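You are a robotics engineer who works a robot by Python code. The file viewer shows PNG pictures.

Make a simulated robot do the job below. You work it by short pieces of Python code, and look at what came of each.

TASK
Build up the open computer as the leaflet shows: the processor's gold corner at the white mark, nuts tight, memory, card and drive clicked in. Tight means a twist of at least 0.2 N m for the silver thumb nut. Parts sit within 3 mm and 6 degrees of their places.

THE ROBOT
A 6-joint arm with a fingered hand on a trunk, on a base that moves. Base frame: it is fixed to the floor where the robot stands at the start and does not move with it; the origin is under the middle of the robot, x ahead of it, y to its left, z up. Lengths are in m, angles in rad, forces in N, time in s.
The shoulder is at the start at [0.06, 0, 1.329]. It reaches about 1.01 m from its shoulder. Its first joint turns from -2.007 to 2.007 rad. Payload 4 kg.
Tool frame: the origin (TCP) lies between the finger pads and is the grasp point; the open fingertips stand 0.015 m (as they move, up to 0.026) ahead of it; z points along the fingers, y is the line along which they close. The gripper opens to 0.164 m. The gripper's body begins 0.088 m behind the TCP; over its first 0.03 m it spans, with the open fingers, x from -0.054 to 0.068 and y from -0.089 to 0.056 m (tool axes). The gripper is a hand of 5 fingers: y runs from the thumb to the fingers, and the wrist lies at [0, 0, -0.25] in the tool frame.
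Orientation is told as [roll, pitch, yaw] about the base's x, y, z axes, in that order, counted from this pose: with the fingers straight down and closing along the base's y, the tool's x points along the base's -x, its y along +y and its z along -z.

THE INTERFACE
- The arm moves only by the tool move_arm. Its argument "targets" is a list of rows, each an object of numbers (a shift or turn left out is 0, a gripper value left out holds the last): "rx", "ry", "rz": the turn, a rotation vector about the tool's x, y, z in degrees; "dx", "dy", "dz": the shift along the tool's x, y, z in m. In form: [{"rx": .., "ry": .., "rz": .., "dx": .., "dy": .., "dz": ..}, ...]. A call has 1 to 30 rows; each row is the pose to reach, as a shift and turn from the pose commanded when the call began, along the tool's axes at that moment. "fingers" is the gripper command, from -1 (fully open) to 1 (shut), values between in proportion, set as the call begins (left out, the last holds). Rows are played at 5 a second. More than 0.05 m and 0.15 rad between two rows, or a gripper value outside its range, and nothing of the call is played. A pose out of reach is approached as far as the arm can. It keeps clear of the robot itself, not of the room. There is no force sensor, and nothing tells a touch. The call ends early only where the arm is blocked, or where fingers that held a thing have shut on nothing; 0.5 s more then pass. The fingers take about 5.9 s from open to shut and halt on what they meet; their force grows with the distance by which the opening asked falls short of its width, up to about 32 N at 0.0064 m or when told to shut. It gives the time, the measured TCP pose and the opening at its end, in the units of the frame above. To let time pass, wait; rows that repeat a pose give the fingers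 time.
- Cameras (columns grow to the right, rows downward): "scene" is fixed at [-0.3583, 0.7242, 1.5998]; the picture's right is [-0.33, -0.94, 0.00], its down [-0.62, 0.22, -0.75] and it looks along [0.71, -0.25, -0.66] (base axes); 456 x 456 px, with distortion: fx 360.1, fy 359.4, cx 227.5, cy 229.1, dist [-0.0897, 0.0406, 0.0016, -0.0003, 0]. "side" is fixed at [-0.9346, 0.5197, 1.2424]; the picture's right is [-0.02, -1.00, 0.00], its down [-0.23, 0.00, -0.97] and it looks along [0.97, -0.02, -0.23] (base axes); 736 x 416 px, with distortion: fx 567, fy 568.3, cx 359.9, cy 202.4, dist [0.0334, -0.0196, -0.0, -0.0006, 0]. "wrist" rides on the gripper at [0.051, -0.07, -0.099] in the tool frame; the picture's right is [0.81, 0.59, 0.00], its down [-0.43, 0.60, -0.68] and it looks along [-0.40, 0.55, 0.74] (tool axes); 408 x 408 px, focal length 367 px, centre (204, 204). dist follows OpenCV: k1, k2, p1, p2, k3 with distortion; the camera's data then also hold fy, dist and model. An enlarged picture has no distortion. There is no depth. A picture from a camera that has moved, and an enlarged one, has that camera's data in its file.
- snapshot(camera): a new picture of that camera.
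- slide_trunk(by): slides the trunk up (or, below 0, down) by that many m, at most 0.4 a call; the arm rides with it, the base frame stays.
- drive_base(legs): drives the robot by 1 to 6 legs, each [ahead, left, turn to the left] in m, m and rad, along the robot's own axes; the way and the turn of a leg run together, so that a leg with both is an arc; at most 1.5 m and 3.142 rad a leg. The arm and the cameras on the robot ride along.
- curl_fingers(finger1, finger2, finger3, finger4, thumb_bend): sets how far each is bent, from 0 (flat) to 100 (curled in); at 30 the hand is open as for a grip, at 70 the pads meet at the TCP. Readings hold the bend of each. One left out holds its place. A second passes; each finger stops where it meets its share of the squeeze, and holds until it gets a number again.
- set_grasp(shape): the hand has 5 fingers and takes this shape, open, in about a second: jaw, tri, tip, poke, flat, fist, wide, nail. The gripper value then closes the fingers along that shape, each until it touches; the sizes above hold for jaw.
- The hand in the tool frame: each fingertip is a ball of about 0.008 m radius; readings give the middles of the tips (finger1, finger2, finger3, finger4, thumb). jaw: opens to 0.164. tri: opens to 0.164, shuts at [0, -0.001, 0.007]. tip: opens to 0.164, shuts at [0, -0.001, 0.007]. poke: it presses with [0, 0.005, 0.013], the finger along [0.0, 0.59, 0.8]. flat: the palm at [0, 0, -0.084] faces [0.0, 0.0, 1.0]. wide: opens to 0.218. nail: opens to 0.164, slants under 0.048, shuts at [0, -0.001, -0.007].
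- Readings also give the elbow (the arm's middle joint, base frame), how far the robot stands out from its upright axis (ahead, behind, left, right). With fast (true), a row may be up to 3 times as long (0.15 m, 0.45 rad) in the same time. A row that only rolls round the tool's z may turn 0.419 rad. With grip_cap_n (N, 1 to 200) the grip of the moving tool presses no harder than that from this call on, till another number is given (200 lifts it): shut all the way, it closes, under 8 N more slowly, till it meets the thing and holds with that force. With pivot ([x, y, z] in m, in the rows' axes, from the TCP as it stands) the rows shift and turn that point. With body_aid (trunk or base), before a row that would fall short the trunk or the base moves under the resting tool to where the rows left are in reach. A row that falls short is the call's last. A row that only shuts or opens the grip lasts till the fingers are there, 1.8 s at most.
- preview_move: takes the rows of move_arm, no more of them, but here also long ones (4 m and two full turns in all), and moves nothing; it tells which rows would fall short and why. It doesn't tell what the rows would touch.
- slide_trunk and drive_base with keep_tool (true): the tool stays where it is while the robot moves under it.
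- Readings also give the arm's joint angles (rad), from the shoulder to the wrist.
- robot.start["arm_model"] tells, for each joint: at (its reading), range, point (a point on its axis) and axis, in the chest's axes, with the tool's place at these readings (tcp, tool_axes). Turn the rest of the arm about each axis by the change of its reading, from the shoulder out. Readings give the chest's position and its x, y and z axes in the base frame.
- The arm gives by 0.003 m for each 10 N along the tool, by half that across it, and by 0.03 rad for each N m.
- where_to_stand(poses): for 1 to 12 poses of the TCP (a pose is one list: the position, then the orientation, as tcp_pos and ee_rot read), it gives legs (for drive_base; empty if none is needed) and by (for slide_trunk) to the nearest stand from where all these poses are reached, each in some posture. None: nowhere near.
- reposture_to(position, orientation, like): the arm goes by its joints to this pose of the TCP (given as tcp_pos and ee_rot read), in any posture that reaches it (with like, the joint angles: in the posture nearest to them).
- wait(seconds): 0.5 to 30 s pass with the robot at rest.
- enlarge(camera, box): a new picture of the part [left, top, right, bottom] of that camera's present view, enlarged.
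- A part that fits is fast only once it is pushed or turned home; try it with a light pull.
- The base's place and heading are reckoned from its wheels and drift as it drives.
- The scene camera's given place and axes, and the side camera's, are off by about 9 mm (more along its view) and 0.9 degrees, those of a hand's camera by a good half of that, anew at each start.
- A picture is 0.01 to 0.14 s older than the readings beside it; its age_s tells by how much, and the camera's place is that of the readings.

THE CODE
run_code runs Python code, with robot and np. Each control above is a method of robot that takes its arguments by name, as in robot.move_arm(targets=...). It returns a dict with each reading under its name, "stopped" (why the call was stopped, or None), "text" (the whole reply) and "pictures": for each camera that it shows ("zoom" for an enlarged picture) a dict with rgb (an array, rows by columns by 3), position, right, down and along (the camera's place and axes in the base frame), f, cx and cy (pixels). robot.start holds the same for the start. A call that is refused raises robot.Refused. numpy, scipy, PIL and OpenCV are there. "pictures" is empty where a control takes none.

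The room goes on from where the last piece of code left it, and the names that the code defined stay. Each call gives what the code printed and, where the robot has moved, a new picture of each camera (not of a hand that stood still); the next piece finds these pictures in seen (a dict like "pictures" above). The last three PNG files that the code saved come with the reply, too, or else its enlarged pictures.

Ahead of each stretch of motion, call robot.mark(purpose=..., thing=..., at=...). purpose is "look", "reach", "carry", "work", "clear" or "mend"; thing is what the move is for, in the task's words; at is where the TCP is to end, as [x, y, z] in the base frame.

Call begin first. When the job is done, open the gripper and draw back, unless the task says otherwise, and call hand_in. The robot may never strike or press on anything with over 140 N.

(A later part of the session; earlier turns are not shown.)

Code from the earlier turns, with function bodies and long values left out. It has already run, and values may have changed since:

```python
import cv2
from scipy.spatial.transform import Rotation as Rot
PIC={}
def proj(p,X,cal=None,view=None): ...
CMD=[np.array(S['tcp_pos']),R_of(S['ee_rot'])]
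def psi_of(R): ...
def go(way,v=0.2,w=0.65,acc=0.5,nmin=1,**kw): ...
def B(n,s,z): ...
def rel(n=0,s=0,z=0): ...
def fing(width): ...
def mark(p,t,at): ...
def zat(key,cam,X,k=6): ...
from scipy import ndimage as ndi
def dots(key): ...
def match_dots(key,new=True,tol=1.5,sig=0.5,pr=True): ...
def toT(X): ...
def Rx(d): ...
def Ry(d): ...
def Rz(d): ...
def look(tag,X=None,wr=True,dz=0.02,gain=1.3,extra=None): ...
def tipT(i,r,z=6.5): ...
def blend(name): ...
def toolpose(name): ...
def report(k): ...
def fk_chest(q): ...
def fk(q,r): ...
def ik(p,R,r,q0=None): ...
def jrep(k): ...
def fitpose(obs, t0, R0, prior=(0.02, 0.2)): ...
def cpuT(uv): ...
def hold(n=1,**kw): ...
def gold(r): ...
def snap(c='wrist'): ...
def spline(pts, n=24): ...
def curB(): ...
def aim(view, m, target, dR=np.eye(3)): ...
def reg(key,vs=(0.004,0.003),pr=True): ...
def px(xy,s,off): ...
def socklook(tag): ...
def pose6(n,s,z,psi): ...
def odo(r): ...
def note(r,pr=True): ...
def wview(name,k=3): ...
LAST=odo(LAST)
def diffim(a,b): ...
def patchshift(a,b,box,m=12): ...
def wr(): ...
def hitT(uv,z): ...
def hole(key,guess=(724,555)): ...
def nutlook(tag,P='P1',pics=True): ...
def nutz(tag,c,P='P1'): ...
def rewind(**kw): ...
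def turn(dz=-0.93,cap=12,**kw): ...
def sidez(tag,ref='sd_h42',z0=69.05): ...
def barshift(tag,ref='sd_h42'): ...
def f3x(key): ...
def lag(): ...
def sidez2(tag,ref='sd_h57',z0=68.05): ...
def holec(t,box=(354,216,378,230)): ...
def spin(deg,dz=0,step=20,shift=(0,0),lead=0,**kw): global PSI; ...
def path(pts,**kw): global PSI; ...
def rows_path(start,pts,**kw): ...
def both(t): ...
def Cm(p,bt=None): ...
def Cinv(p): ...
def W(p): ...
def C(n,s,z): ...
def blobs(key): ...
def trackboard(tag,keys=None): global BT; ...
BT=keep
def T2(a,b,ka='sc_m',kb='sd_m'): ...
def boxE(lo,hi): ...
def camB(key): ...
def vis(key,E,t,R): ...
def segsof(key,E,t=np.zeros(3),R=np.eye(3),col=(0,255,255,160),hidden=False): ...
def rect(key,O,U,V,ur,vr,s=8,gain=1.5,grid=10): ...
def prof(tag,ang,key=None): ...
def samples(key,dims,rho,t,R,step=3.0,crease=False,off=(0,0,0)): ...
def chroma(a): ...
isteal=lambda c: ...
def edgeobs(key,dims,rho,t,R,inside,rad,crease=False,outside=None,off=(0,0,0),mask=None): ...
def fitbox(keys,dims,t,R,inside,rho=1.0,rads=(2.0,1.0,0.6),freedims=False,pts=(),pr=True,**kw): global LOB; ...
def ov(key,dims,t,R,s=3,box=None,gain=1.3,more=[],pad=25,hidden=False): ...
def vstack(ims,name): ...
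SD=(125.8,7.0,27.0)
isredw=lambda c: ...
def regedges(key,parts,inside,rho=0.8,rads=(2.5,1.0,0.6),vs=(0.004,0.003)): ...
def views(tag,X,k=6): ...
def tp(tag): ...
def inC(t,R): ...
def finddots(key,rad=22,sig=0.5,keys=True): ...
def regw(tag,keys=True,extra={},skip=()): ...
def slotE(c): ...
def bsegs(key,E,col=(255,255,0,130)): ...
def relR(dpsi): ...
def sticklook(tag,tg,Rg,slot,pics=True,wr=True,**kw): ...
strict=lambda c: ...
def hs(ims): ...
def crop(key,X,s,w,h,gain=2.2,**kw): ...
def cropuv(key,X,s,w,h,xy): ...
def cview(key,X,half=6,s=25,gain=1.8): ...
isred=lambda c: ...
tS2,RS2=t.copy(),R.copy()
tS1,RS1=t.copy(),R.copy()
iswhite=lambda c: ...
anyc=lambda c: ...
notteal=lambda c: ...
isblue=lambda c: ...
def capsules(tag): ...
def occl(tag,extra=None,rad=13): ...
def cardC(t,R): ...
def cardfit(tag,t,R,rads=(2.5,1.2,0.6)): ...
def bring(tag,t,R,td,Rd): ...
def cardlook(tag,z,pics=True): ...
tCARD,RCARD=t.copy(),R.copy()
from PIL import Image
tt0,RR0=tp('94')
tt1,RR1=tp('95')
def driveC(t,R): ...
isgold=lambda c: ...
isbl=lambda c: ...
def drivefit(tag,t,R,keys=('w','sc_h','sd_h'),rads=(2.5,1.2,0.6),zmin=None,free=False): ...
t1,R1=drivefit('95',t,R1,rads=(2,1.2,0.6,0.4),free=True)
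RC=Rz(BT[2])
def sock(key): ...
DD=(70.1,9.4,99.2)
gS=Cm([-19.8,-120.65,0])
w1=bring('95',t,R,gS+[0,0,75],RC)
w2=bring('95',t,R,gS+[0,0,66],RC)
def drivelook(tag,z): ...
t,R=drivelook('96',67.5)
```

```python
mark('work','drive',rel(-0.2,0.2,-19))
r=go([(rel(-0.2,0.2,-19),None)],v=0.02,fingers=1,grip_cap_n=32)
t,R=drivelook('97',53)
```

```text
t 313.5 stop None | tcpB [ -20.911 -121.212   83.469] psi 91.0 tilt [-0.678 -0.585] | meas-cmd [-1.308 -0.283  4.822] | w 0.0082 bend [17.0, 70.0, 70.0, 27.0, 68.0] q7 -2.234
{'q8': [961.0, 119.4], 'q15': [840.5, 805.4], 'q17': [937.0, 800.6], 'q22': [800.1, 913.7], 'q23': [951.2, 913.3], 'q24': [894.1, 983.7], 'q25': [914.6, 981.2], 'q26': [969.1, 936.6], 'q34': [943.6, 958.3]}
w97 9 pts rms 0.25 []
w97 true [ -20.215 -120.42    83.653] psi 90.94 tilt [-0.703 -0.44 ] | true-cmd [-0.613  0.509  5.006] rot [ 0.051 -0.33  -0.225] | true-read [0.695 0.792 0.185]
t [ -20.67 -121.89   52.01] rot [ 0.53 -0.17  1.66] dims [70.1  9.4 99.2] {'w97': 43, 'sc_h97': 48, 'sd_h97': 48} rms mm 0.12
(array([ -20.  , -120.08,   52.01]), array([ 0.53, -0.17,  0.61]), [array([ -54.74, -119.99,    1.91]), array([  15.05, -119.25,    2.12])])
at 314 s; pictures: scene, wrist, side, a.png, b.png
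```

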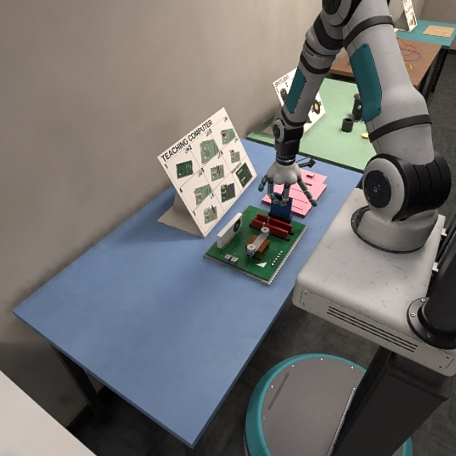

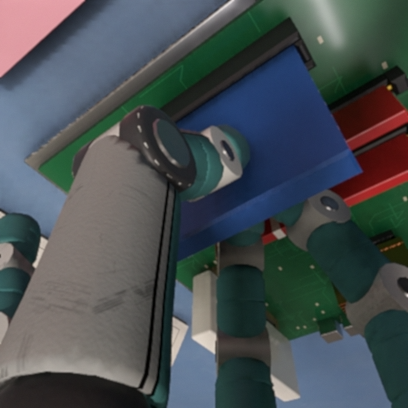

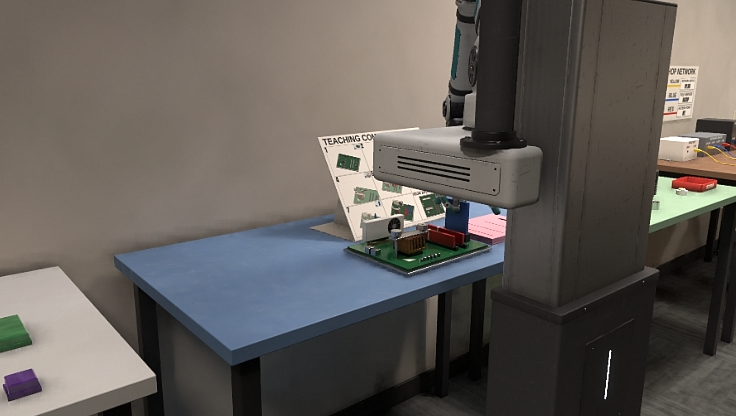

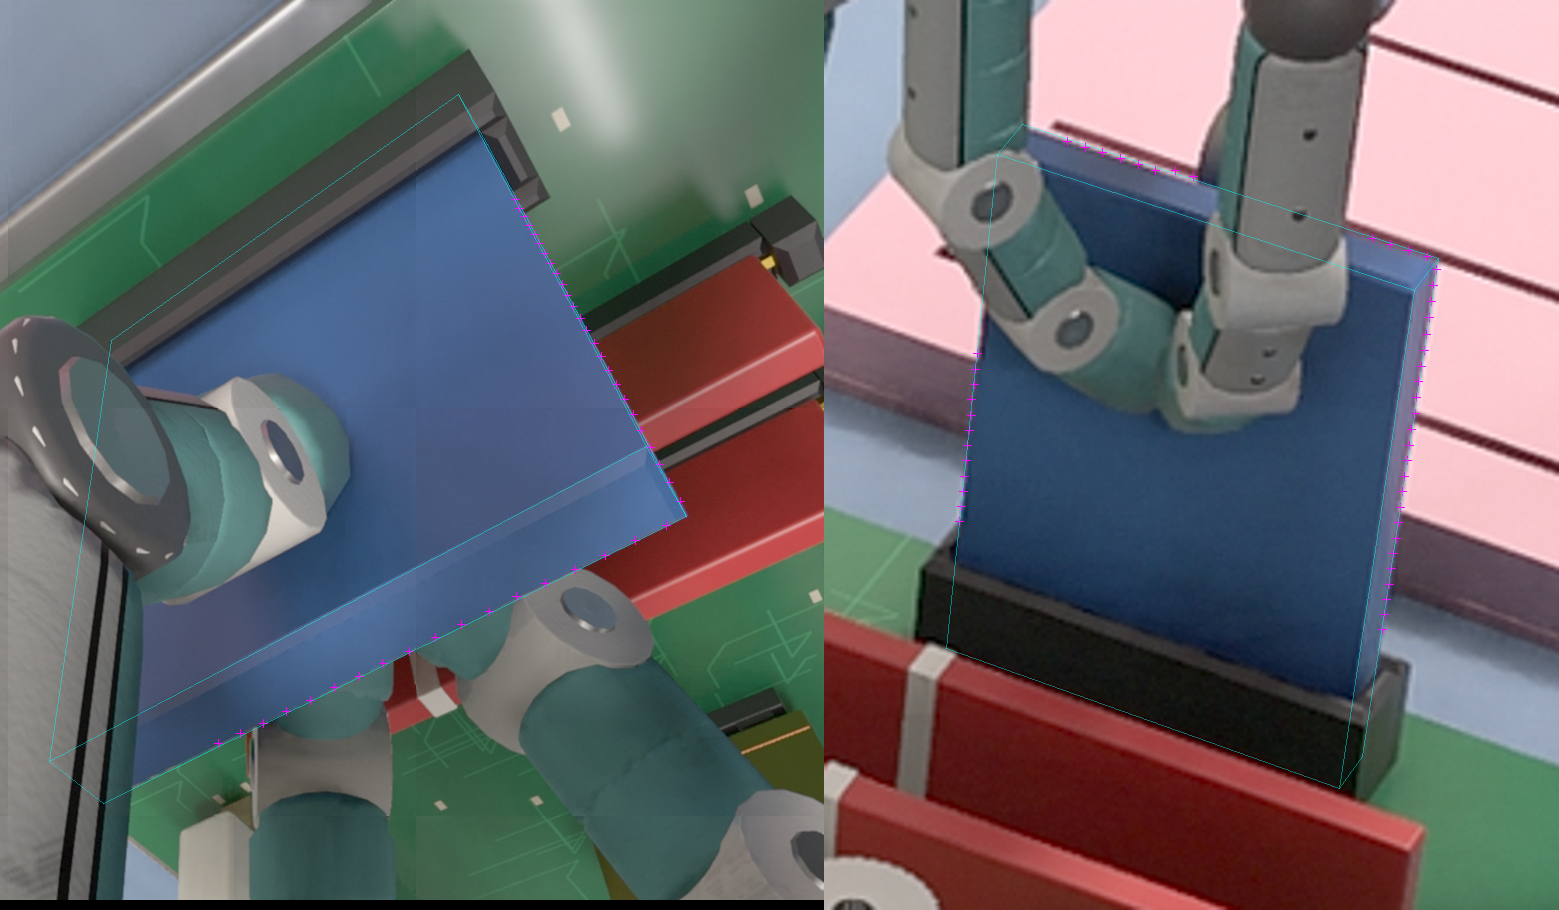

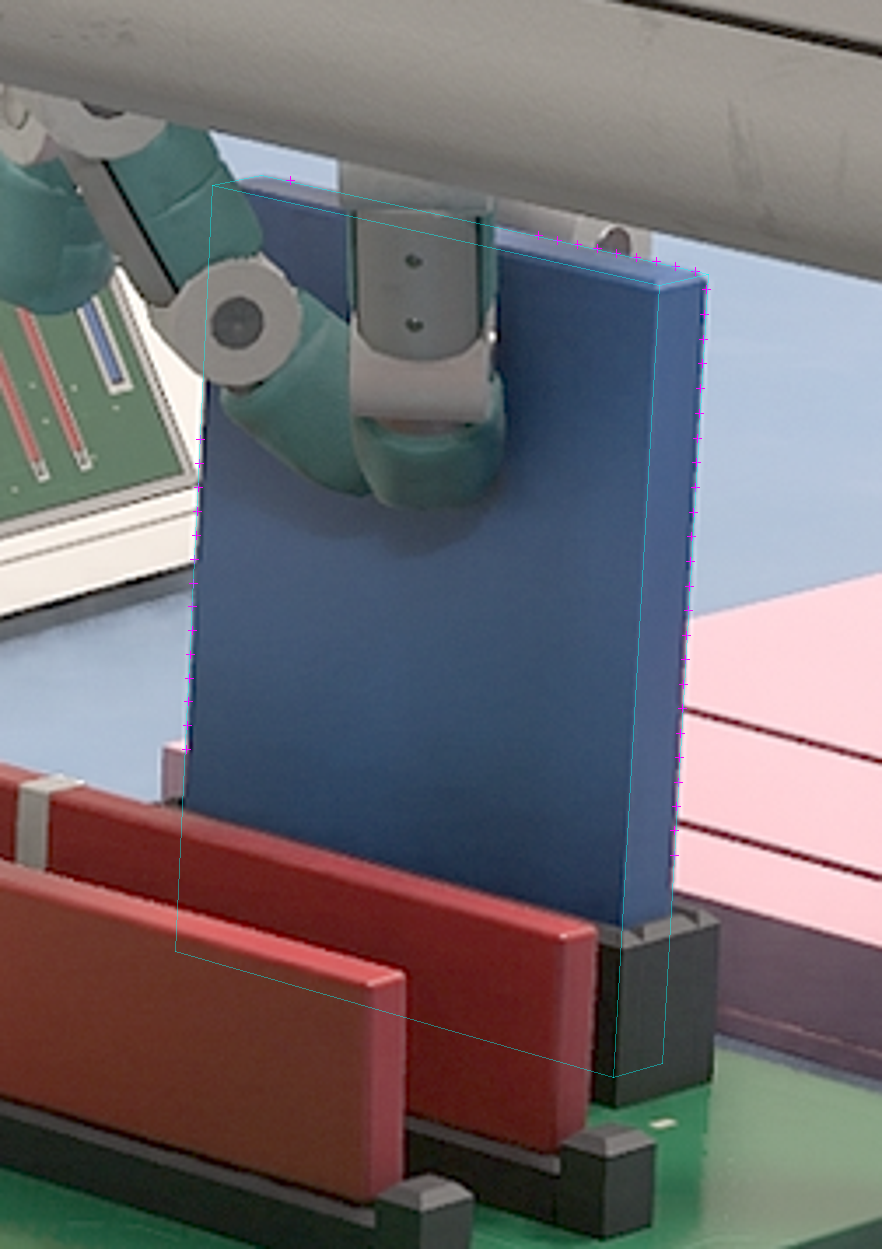

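```python
mark('work','drive',rel(0,0,-5))
r=go([(rel(0,0,-5),None)],v=0.02)
t,R=drivelook('98',52)
```

```text
t 314.3 stop None | tcpB [ -18.88  -120.918   83.169] psi 90.9 tilt [-0.621 -0.583] | meas-cmd [0.723 0.011 9.522] | w 0.0084 bend [17.0, 70.0, 70.0, 27.0, 67.0] q7 -2.231
{'q8': [965.4, 120.4], 'q15': [843.5, 808.1], 'q17': [940.3, 803.7], 'q22': [802.2, 916.4], 'q23': [954.4, 916.4], 'q24': [896.9, 986.4], 'q25': [917.4, 984.2], 'q26': [972.1, 939.6], 'q34': [946.8, 961.5]}
w98 9 pts rms 0.16 []
w98 true [ -19.869 -120.461   82.718] psi 90.89 tilt [-0.634 -0.511] | true-cmd [-0.266  0.468  9.071] rot [-0.02  -0.399 -0.27 ] | true-read [-0.989  0.457 -0.451]
t [ -20.47 -121.84   51.92] rot [0.48 0.05 1.65] dims [70.1  9.4 99.2] {'w98': 43, 'sc_h98': 48, 'sd_h98': 48} rms mm 0.13
(array([ -19.8 , -120.04,   51.92]), array([0.48, 0.05, 0.59]), [array([ -54.74, -119.98,    1.95]), array([  15.06, -119.25,    1.89])])
at 314 s; pictures: scene, wrist, side, a.png, b.png
```

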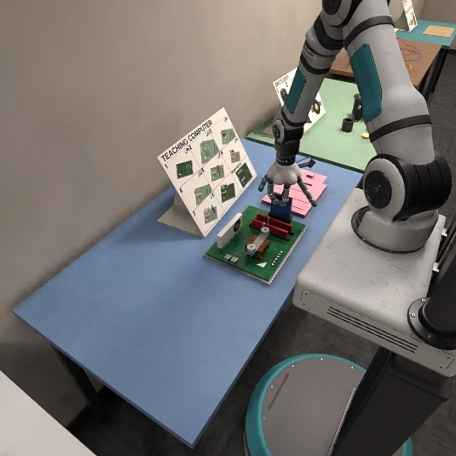

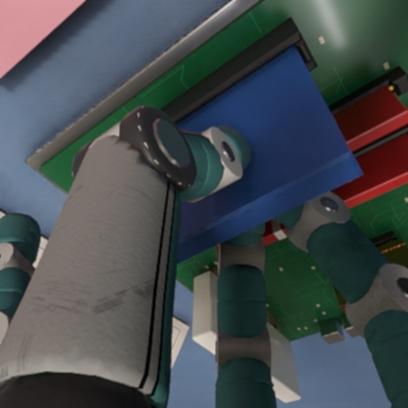

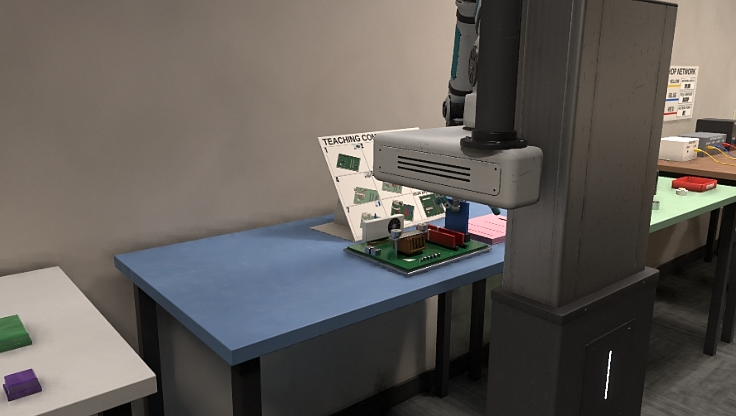

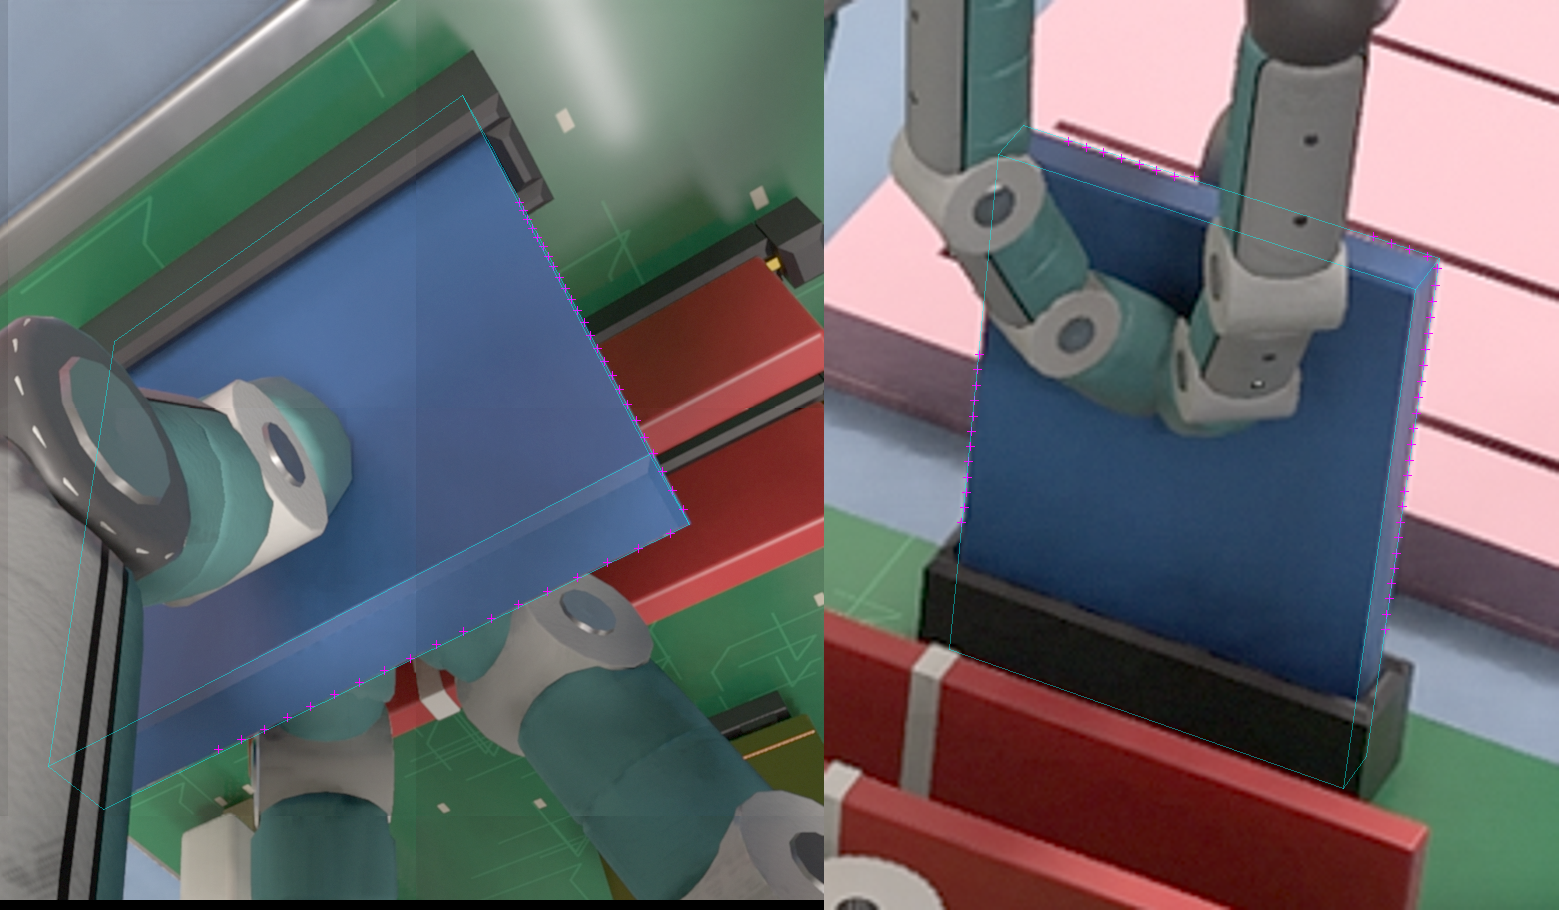

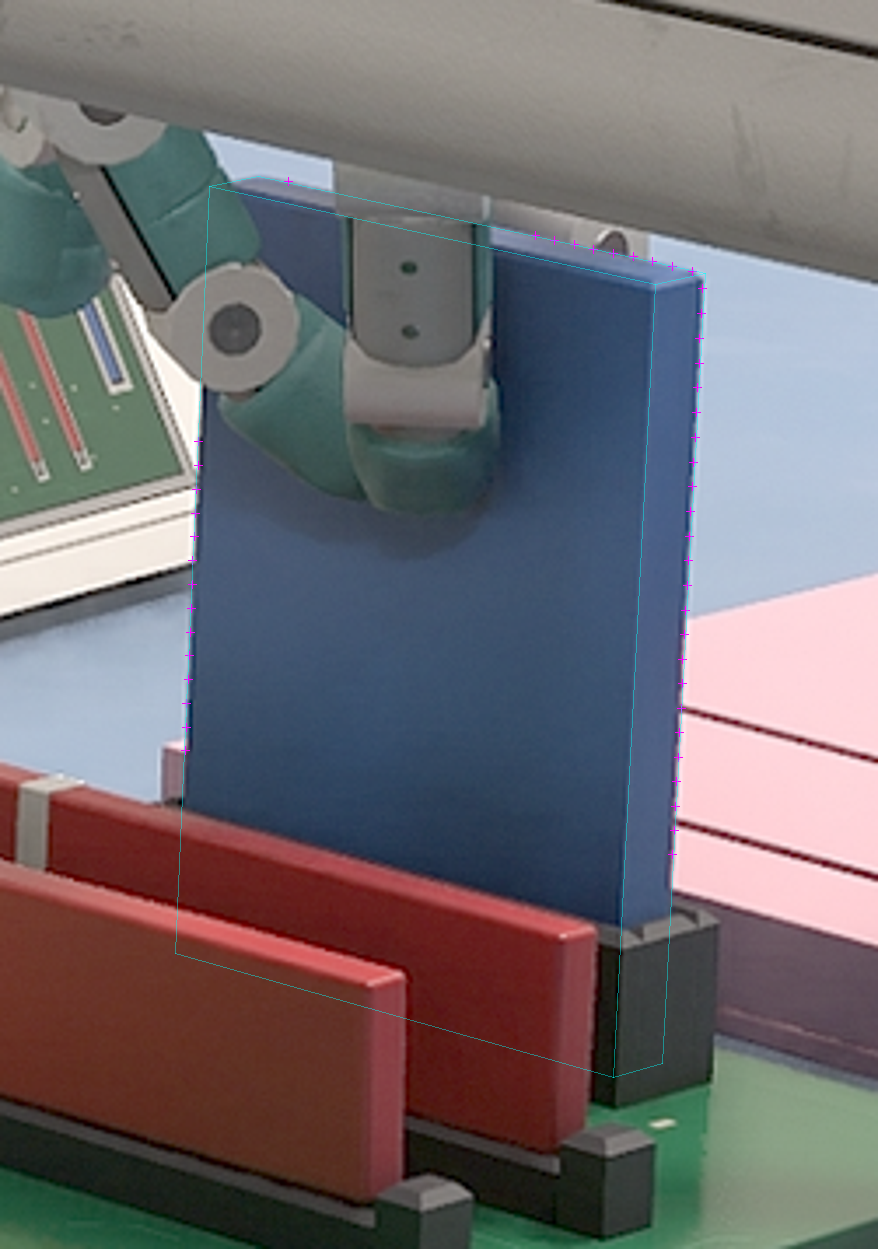

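```python
dz=87.2-curB()[2]
mark('work','drive',rel(0,0,dz))
r=go([(rel(0,0,dz),None)],v=0.03)
t,R=drivelook('99',52)
```

```text
t 315.6 stop None | tcpB [ -19.176 -120.168   85.169] psi 90.9 tilt [-0.797 -0.299] | meas-cmd [ 0.427  0.761 -2.031] | w 0.0079 bend [17.0, 69.0, 69.0, 27.0, 68.0] q7 -2.234
{'q15': [839.4, 800.7], 'q17': [935.5, 795.8], 'q22': [798.8, 909.0], 'q23': [949.4, 908.4], 'q24': [892.6, 979.0], 'q25': [913.1, 976.6], 'q26': [967.2, 931.7], 'q34': [942.0, 953.7]}
w99 8 pts rms 0.19 []
w99 true [ -19.941 -120.527   84.979] psi 90.98 tilt [-0.843 -0.329] | true-cmd [-0.338  0.403 -2.221] rot [ 0.163 -0.189 -0.183] | true-read [-0.765 -0.358 -0.189]
t [ -20.49 -121.54   52.04] rot [0.32 0.14 1.67] dims [70.1  9.4 99.2] {'w99': 43, 'sc_h99': 48, 'sd_h99': 49} rms mm 0.12
(array([ -19.8 , -119.73,   52.04]), array([0.32, 0.13, 0.62]), [array([ -54.82, -119.83,    2.12]), array([  14.98, -119.08,    1.96])])
at 316 s; pictures: scene, wrist, side, a.png, b.png
```

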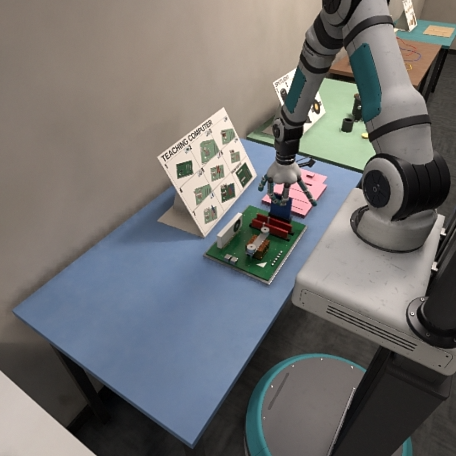

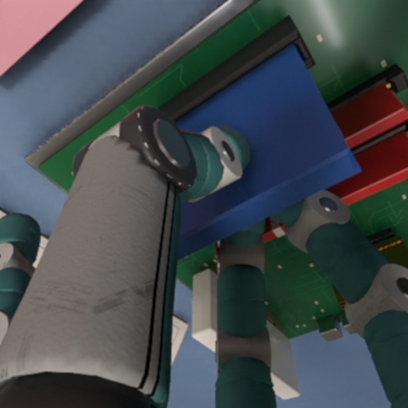

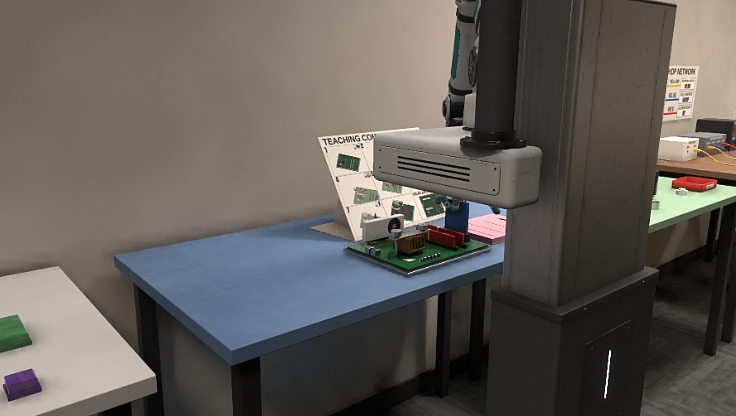

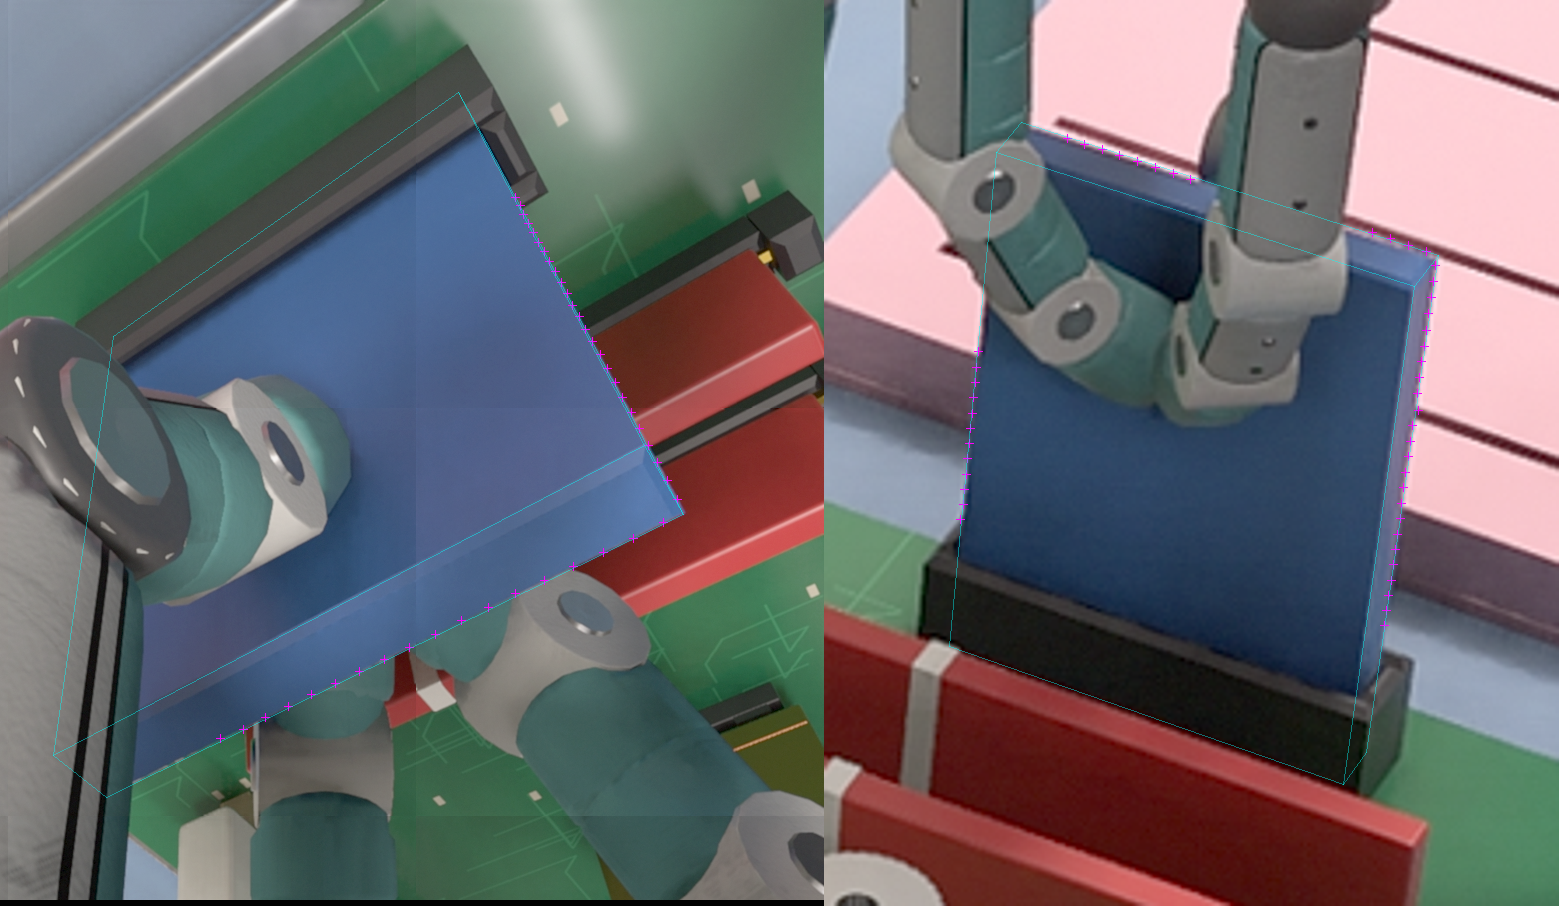

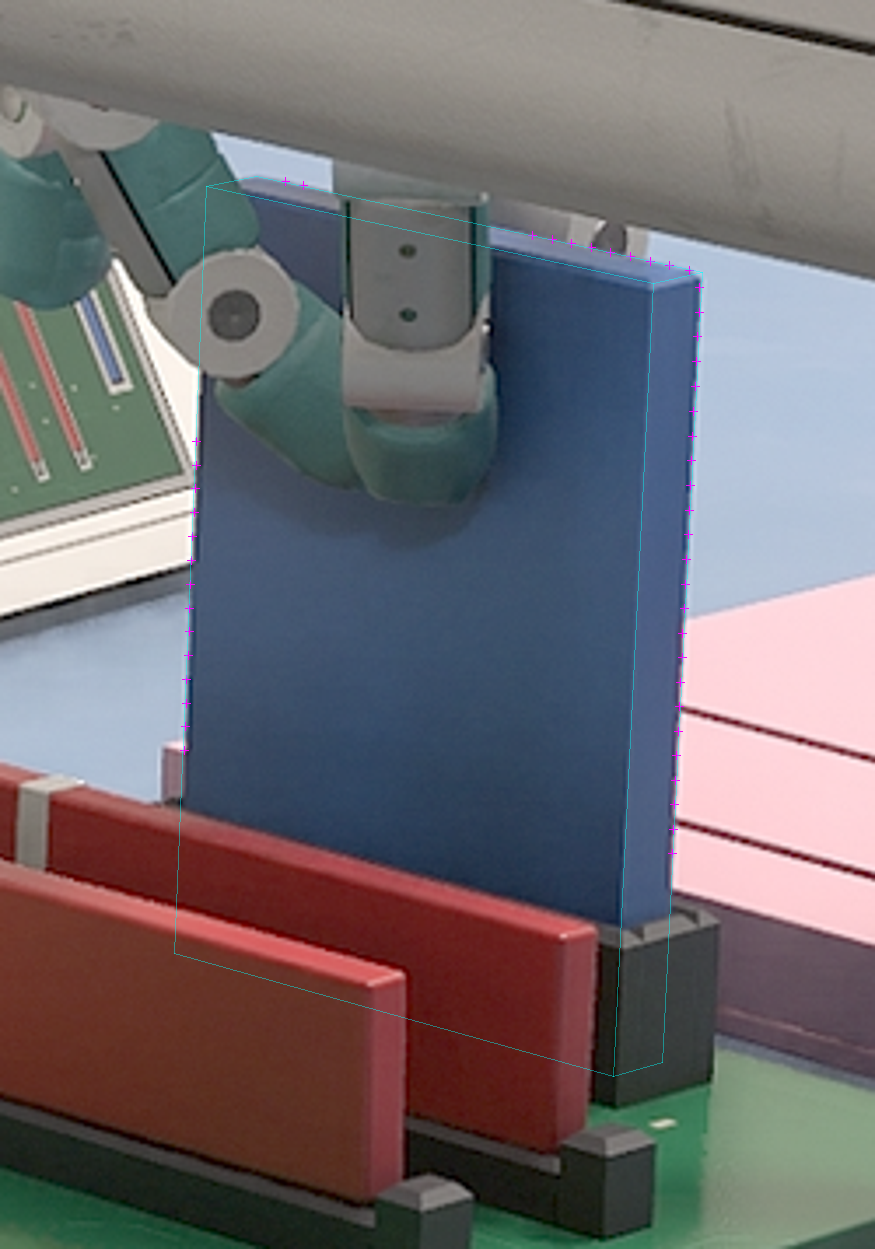

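```python
tDR,RDR=t.copy(),R.copy()
mark('clear','drive',rel(0,0,150))
r=go([(rel(0,0,-2),None)],v=0.02,fingers=fing(0.02))
if LAST['grip_width']<0.014: hold(1)
r=go([(rel(0,0,152),None)],v=0.09,acc=0.2,fingers=-1)
print(LAST['grip_width'],LAST['bend'])
```

```text
t 316.2 stop None | tcpB [ -18.458 -120.232   84.869] psi 91.0 tilt [-0.737 -0.414] | meas-cmd [ 1.145  0.697 -0.331] | w 0.0091 bend [17.0, 68.0, 68.0, 27.0, 67.0] q7 -2.231
t 317.2 stop None | tcpB [ -18.737 -118.982   85.869] psi 91.0 tilt [-0.737 -0.414] | meas-cmd [0.866 1.947 0.669] | w 0.0198 bend [10.0, 65.0, 65.0, 9.0, 65.0] q7 -2.232
t 319.7 stop None | tcpB [ -19.958 -120.823  238.169] psi 91.0 tilt [-0.737 -0.414] | meas-cmd [-0.355  0.106  0.969] | w 0.1626 bend [0.0, 29.0, 30.0, 0.0, 31.0] q7 -2.253
0.1626 [0.0, 29.0, 30.0, 0.0, 31.0]
at 320 s; pictures: scene, wrist, side
```

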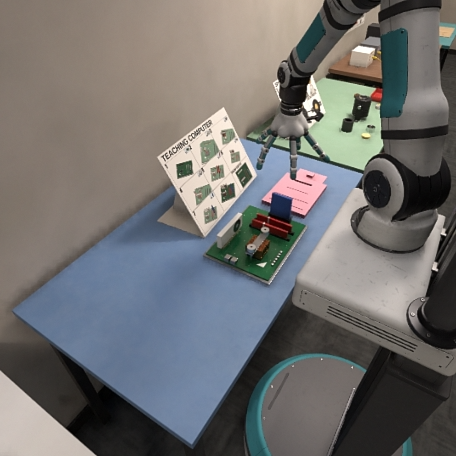

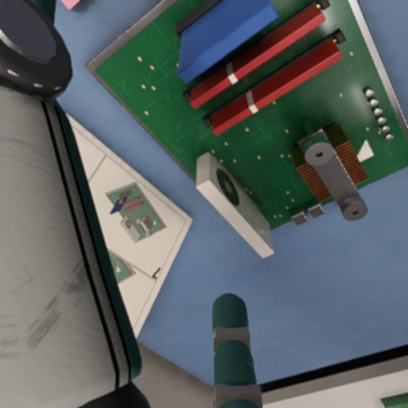

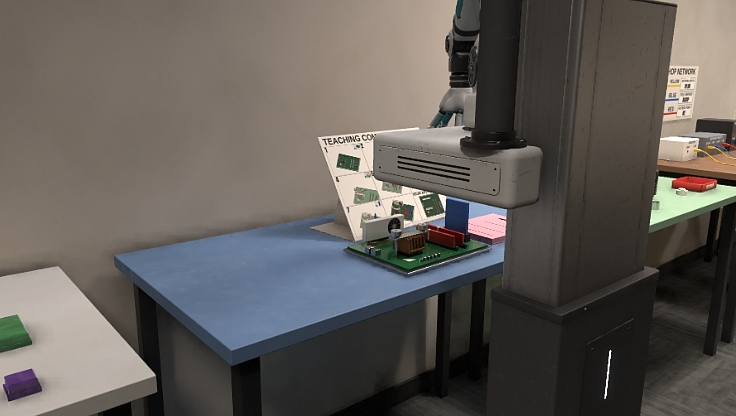

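```python
trackboard('100')
views('100',(gS[0],gS[1],45)); regw('100',keys=False)
t,R=drivefit('100',tDR,RDR,rads=(2,1.2,0.6,0.4),zmin=23); print('drive',driveC(t,R))
views('101',(72,50,35)); regw('101',keys=False)
t,R=cardfit('101',tCARD,RCARD,rads=(1.5,0.8,0.5)); print('card',cardC(t,R))
views('102',(-20,-58,20)); regw('102',keys=False)
c=robot.enlarge(camera='side',box=[338,190,498,280])['pictures']['zoom']['rgb']
Image.fromarray(c).resize((1472,832),Image.LANCZOS).save('b.png')
a=robot.enlarge(camera='scene',box=[200,180,310,290])['pictures']['zoom']['rgb']
Image.fromarray(a).resize((1140,1140),Image.LANCZOS).save('a.png')
Image.fromarray(PIC['w102']['rgb'][:850,240:]).resize((1476,1275),Image.LANCZOS).save('c.png')
```

```text
board [-2.886 -1.453  1.068] 35 of 133 rms 0.05
{'q0': [419.0, 176.8], 'q1': [430.6, 260.1], 'q2': [456.7, 203.1], 'q3': [460.6, 264.5], 'q4': [439.7, 339.2], 'q5': [533.7, 195.2], 'q10': [678.6, 431.8], 'q12': [741.0, 389.2], 'q14': [704.8, 482.7], 'q15': [777.5, 472.3], 'q16': [860.4, 393.7], 'q17': [846.1, 467.8], 'q18': [1054.6, 161.1], 'q19': [1022.8, 285.2], 'q20': [1102.8, 386.9], 'q22': [752.0, 577.8], 'q23': [863.8, 577.5], 'q24': [825.8, 649.8], 'q25': [841.3, 647.1], 'q26': [878.8, 600.9], 'q29': [638.6, 455.3], 'q33': [868.0, 468.5], 'q34': [861.5, 623.5]}
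w100 23 pts rms 0.63 [('q5', np.float64(2.8))]
w100 true [ -19.998 -121.414  238.277] psi 90.93 tilt [-0.762 -0.435] | true-cmd [-0.395 -0.485  1.077] rot [ 0.056 -0.271 -0.236] | true-read [-0.04  -0.591  0.108]
t [ -20.39 -121.75   52.3 ] rot [-0.19 -0.07  1.48] dims [70.1  9.4 99.2] {'w100': 63, 'sc_h100': 77, 'sd_h100': 78} rms mm 0.20
drive (array([ -19.75, -119.95,   52.3 ]), array([-0.19, -0.07,  0.41]), [array([ -54.58, -120.36,    2.26]), array([  15.21, -119.87,    2.35])])
{'q0': [419.0, 176.8], 'q1': [430.6, 260.2], 'q2': [456.8, 203.0], 'q3': [460.6, 264.4], 'q4': [439.7, 339.2], 'q5': [533.7, 195.3], 'q10': [678.5, 431.6], 'q12': [741.1, 389.3], 'q14': [704.8, 482.8], 'q15': [777.5, 472.2], 'q16': [860.4, 393.7], 'q17': [846.2, 467.8], 'q18': [1054.6, 161.2], 'q19': [1022.7, 285.3], 'q20': [1102.6, 386.9], 'q22': [752.0, 577.8], 'q23': [863.8, 577.5], 'q24': [825.8, 649.7], 'q25': [841.3, 647.1], 'q26': [878.9, 601.0], 'q29': [638.6, 455.3], 'q33': [868.0, 468.5], 'q34': [861.4, 623.5]}
w101 23 pts rms 0.61 [('q5', np.float64(2.7))]
w101 true [ -20.014 -121.448  238.294] psi 90.93 tilt [-0.758 -0.432] | true-cmd [-0.411 -0.519  1.094] rot [ 0.06  -0.275 -0.233] | true-read [-0.056 -0.625  0.125]
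t [71.44 49.54 39.45] rot [  0.33   0.37 -89.18] dims [129.8  16.   50. ] {'w101': 127, 'sc_h101': 128, 'sd_h101': 103} rms mm 0.16
card (array([75.26, 49.6 , 39.45]), array([ 0.45,  0.02, -0.25]), [array([75.43, 92.19,  2.78]), array([75.07,  7.59,  2.12])])
{'q0': [419.0, 176.8], 'q1': [430.6, 260.2], 'q2': [456.8, 203.0], 'q3': [460.5, 264.4], 'q4': [439.7, 339.2], 'q5': [533.7, 195.3], 'q10': [678.6, 431.6], 'q12': [741.0, 389.3], 'q14': [704.6, 482.6], 'q15': [777.5, 472.3], 'q16': [860.5, 393.7], 'q17': [846.1, 467.8], 'q18': [1054.5, 161.1], 'q19': [1022.8, 285.2], 'q20': [1102.7, 386.7], 'q22': [751.9, 577.8], 'q23': [863.8, 577.5], 'q24': [825.8, 649.5], 'q25': [841.3, 647.1], 'q26': [878.8, 601.0], 'q29': [638.6, 455.3], 'q33': [868.0, 468.5], 'q34': [861.5, 623.5]}
w102 23 pts rms 0.60 [('q5', np.float64(2.7))]
w102 true [ -20.018 -121.433  238.287] psi 90.93 tilt [-0.759 -0.431] | true-cmd [-0.415 -0.504  1.087] rot [ 0.06  -0.274 -0.238] | true-read [-0.06  -0.61   0.118]
at 320 s; pictures: b.png, a.png, c.png
```

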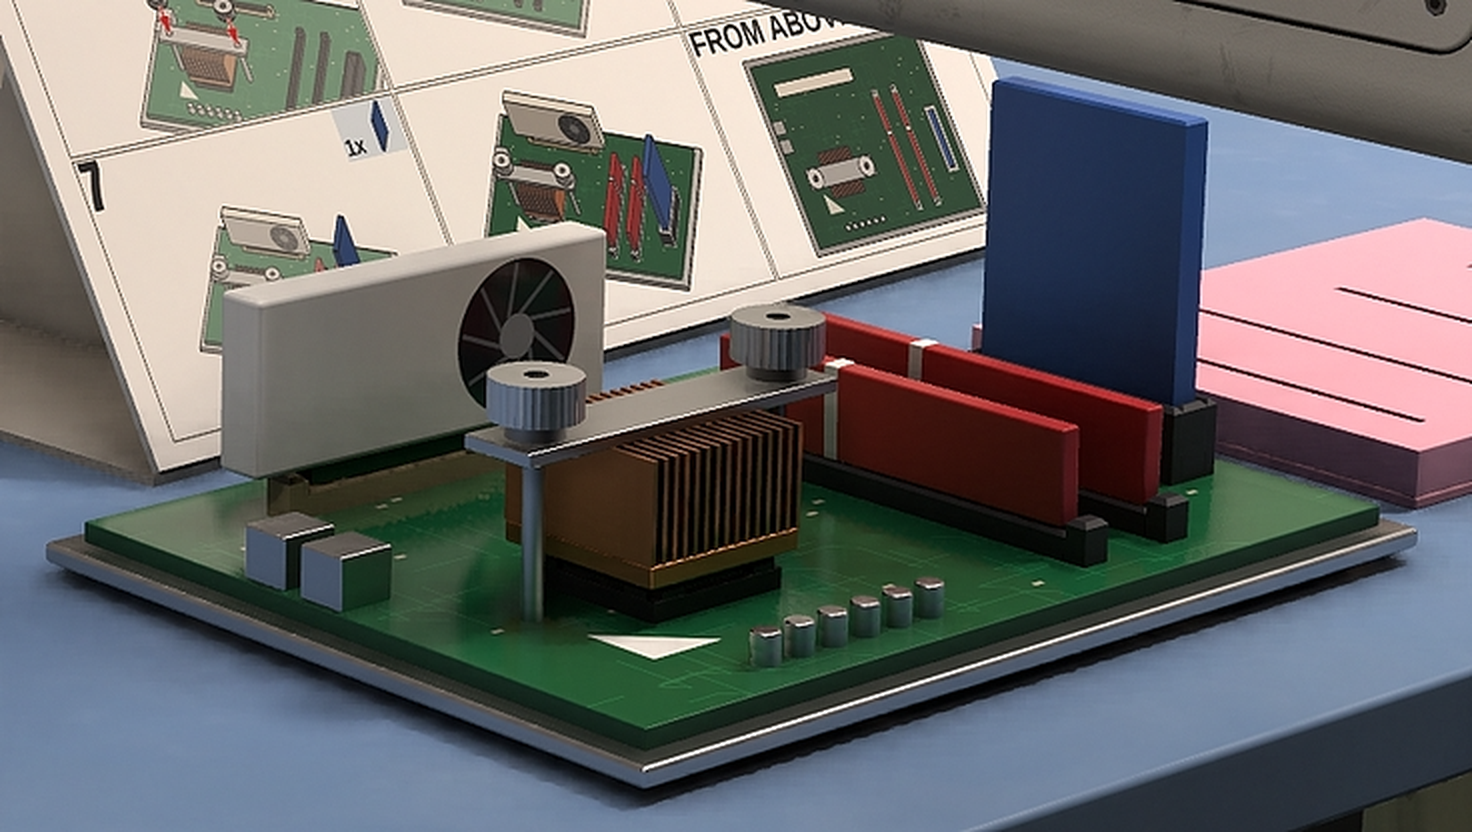

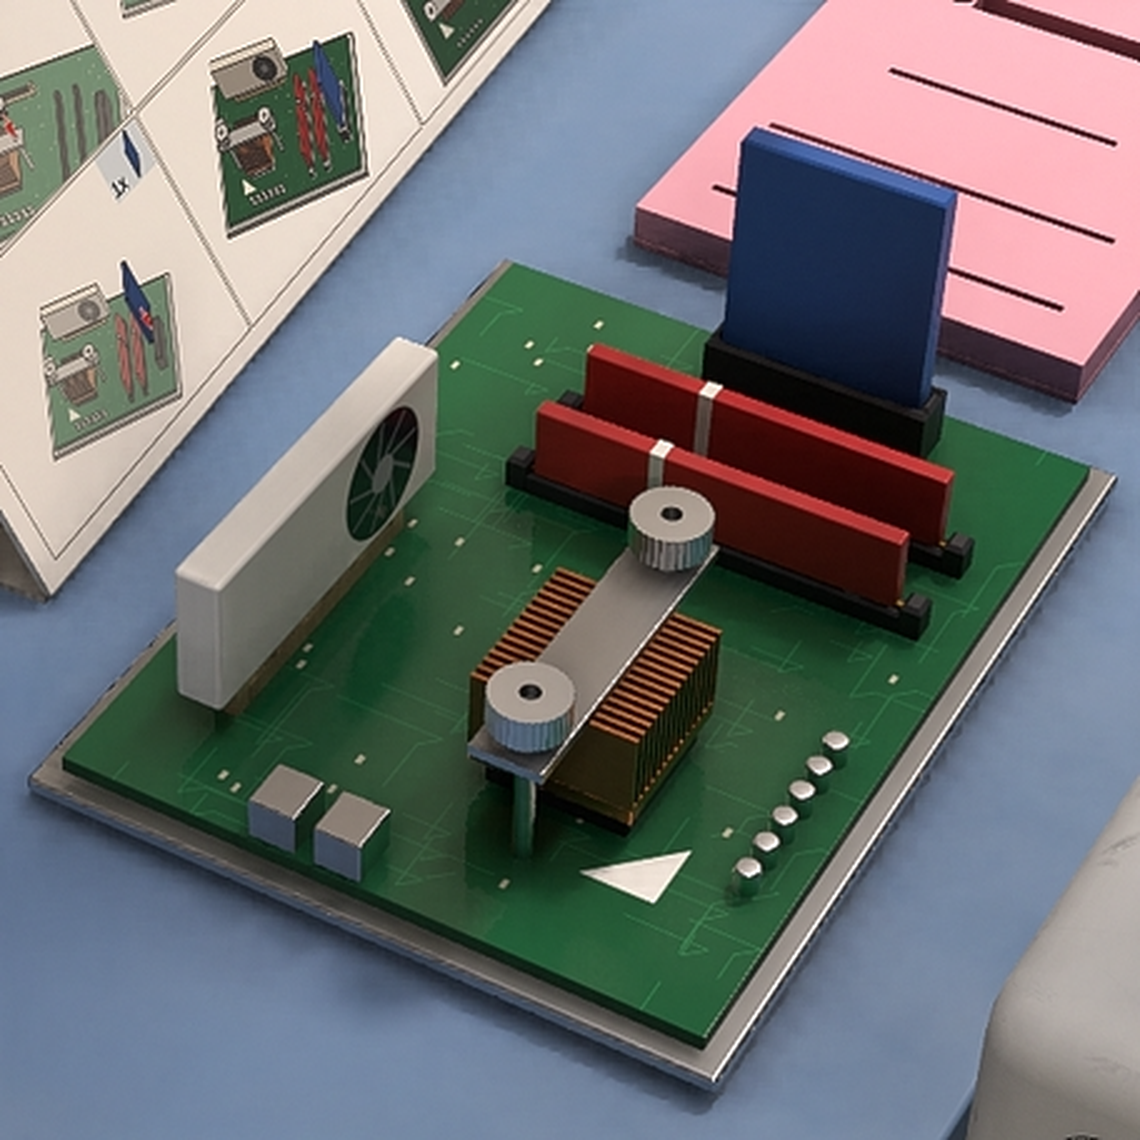

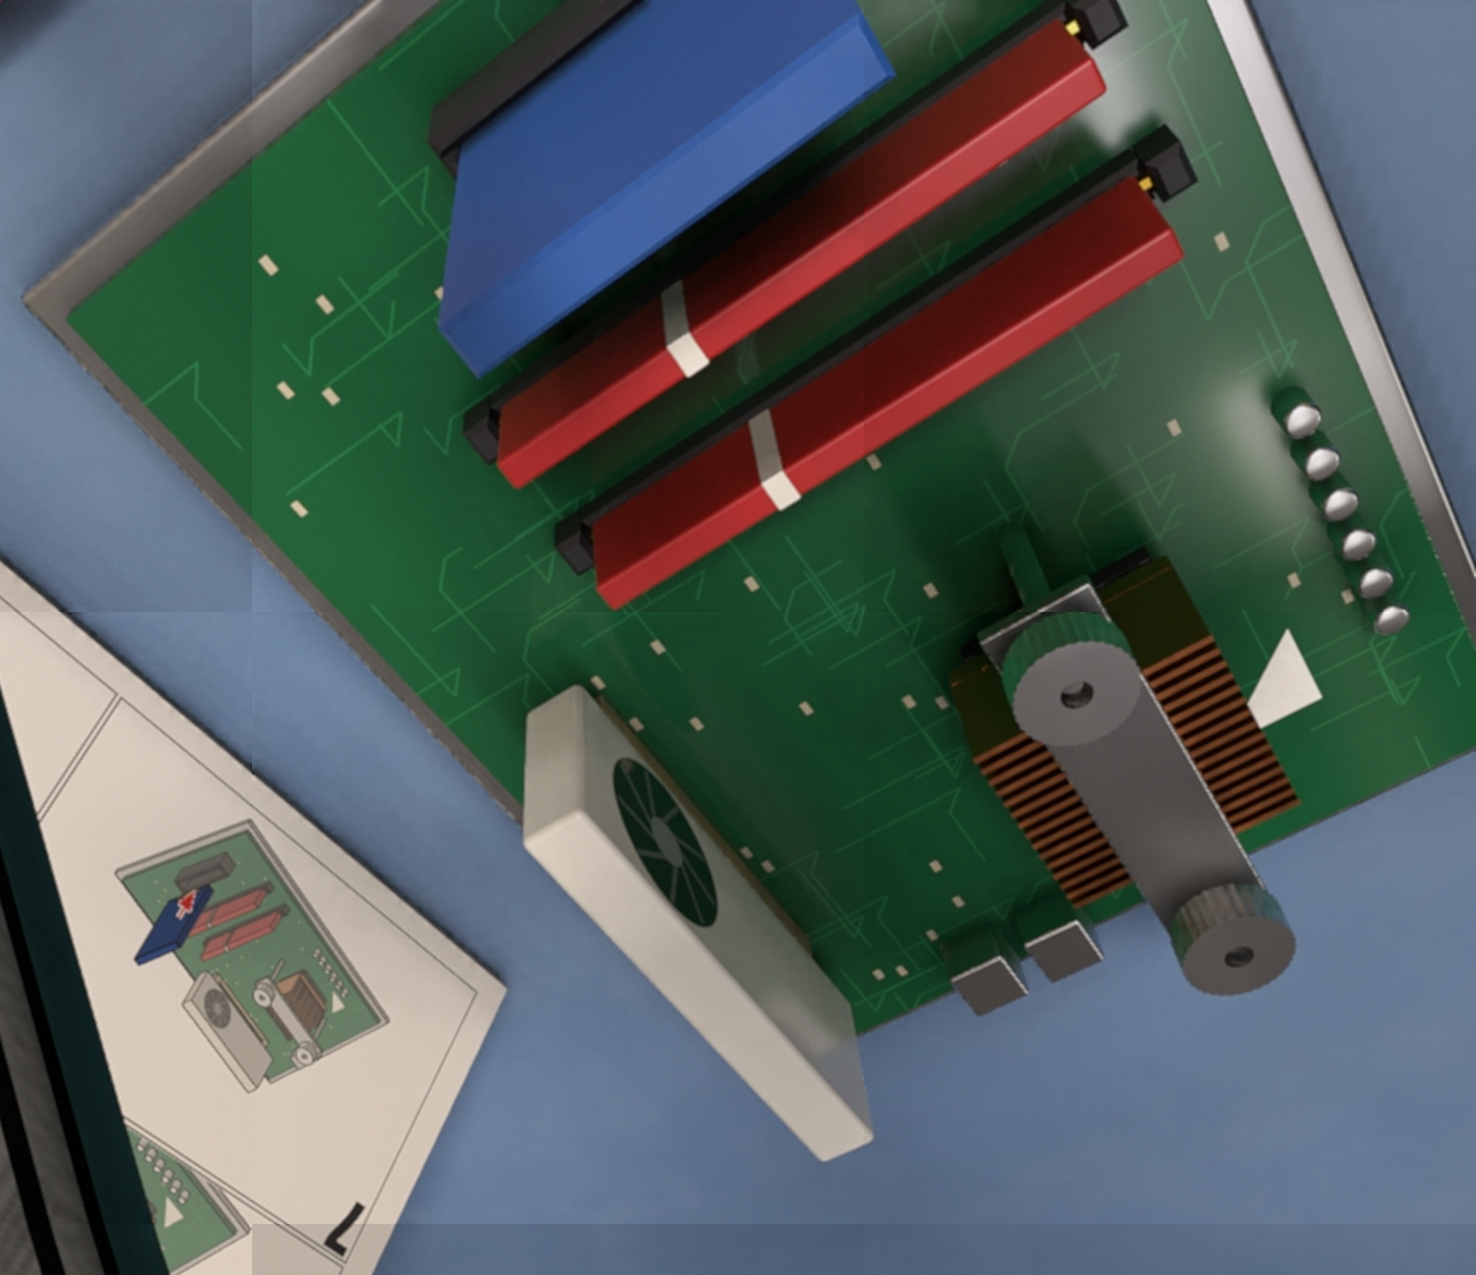

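```python
for nm,(tg,Rg) in {'s1':(tS1,RS1),'s2':(tS2,RS2)}.items():
    t,R=fitbox(['w102','sc_h102','sd_h102'],SD,tg,Rg,isred,rho=0.8,rads=(1.5,0.7),outside=lambda c:not isred(c) and not isteal(c))
    print(nm,inC(t,R),[(t+R@[x,0,-19.3])[2].round(2) for x in (-65,65)])
# rectify the card's near face in the side camera for several times and compare heights
def rect(key,n0,s0,s1,z0,z1,k=12):
    S_,Z_=np.meshgrid(np.arange(s0,s1,-1/k),np.arange(z1,z0,-1/k))
    X=np.stack([np.full(S_.size,n0),S_.ravel(),Z_.ravel()],1)
    uv=proj(key,W(Cm(X)))-0.5
    return cv2.remap(PIC[key]['rgb'],uv[:,0].reshape(S_.shape).astype(np.float32),uv[:,1].reshape(S_.shape).astype(np.float32),cv2.INTER_CUBIC)
ims=[]
for tg in ['91','92','101']:
    im=rect('sd_h'+tg,67.3,128,45,-4,24,k=16); ims.append(np.clip(im*1.8,0,255).astype(np.uint8))
    out=[]
    for s_ in (104,90,75,64):
        c0=int((128-s_)*16); pr=im[:,c0-24:c0+24].astype(float).mean((1,2)); gr=ndi.gaussian_filter1d(pr,4,order=1)
        i=np.argmin(gr[100:220])+100; out.append(round(24-i/16,2))
    print(tg,out)
Image.fromarray(np.vstack(ims)).save('a.png')
```

```text
t [-21.83 -41.5   22.09] rot [-1.64  0.2   1.  ] dims [125.8   7.   27. ] {'w102': 116, 'sc_h102': 72, 'sd_h102': 39} rms mm 0.13
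s1 (array([-19.69, -39.69,  22.09]), array([-1.64,  0.22, -0.07])) [np.float64(3.04), np.float64(2.56)]
t [-21.29 -75.14  21.55] rot [0.77 0.05 0.95] dims [125.8   7.   27. ] {'w102': 100, 'sc_h102': 75, 'sd_h102': 56} rms mm 0.15
s2 (array([-19.77, -73.33,  21.55]), array([ 0.77,  0.04, -0.12])) [np.float64(2.3), np.float64(2.2)]
91 [np.float64(16.06), np.float64(16.0), np.float64(15.94), np.float64(15.94)]
92 [np.float64(16.25), np.float64(16.19), np.float64(16.06), np.float64(16.0)]
101 [np.float64(16.69), np.float64(16.56), np.float64(16.44), np.float64(16.25)]
at 320 s; pictures: a.png
```

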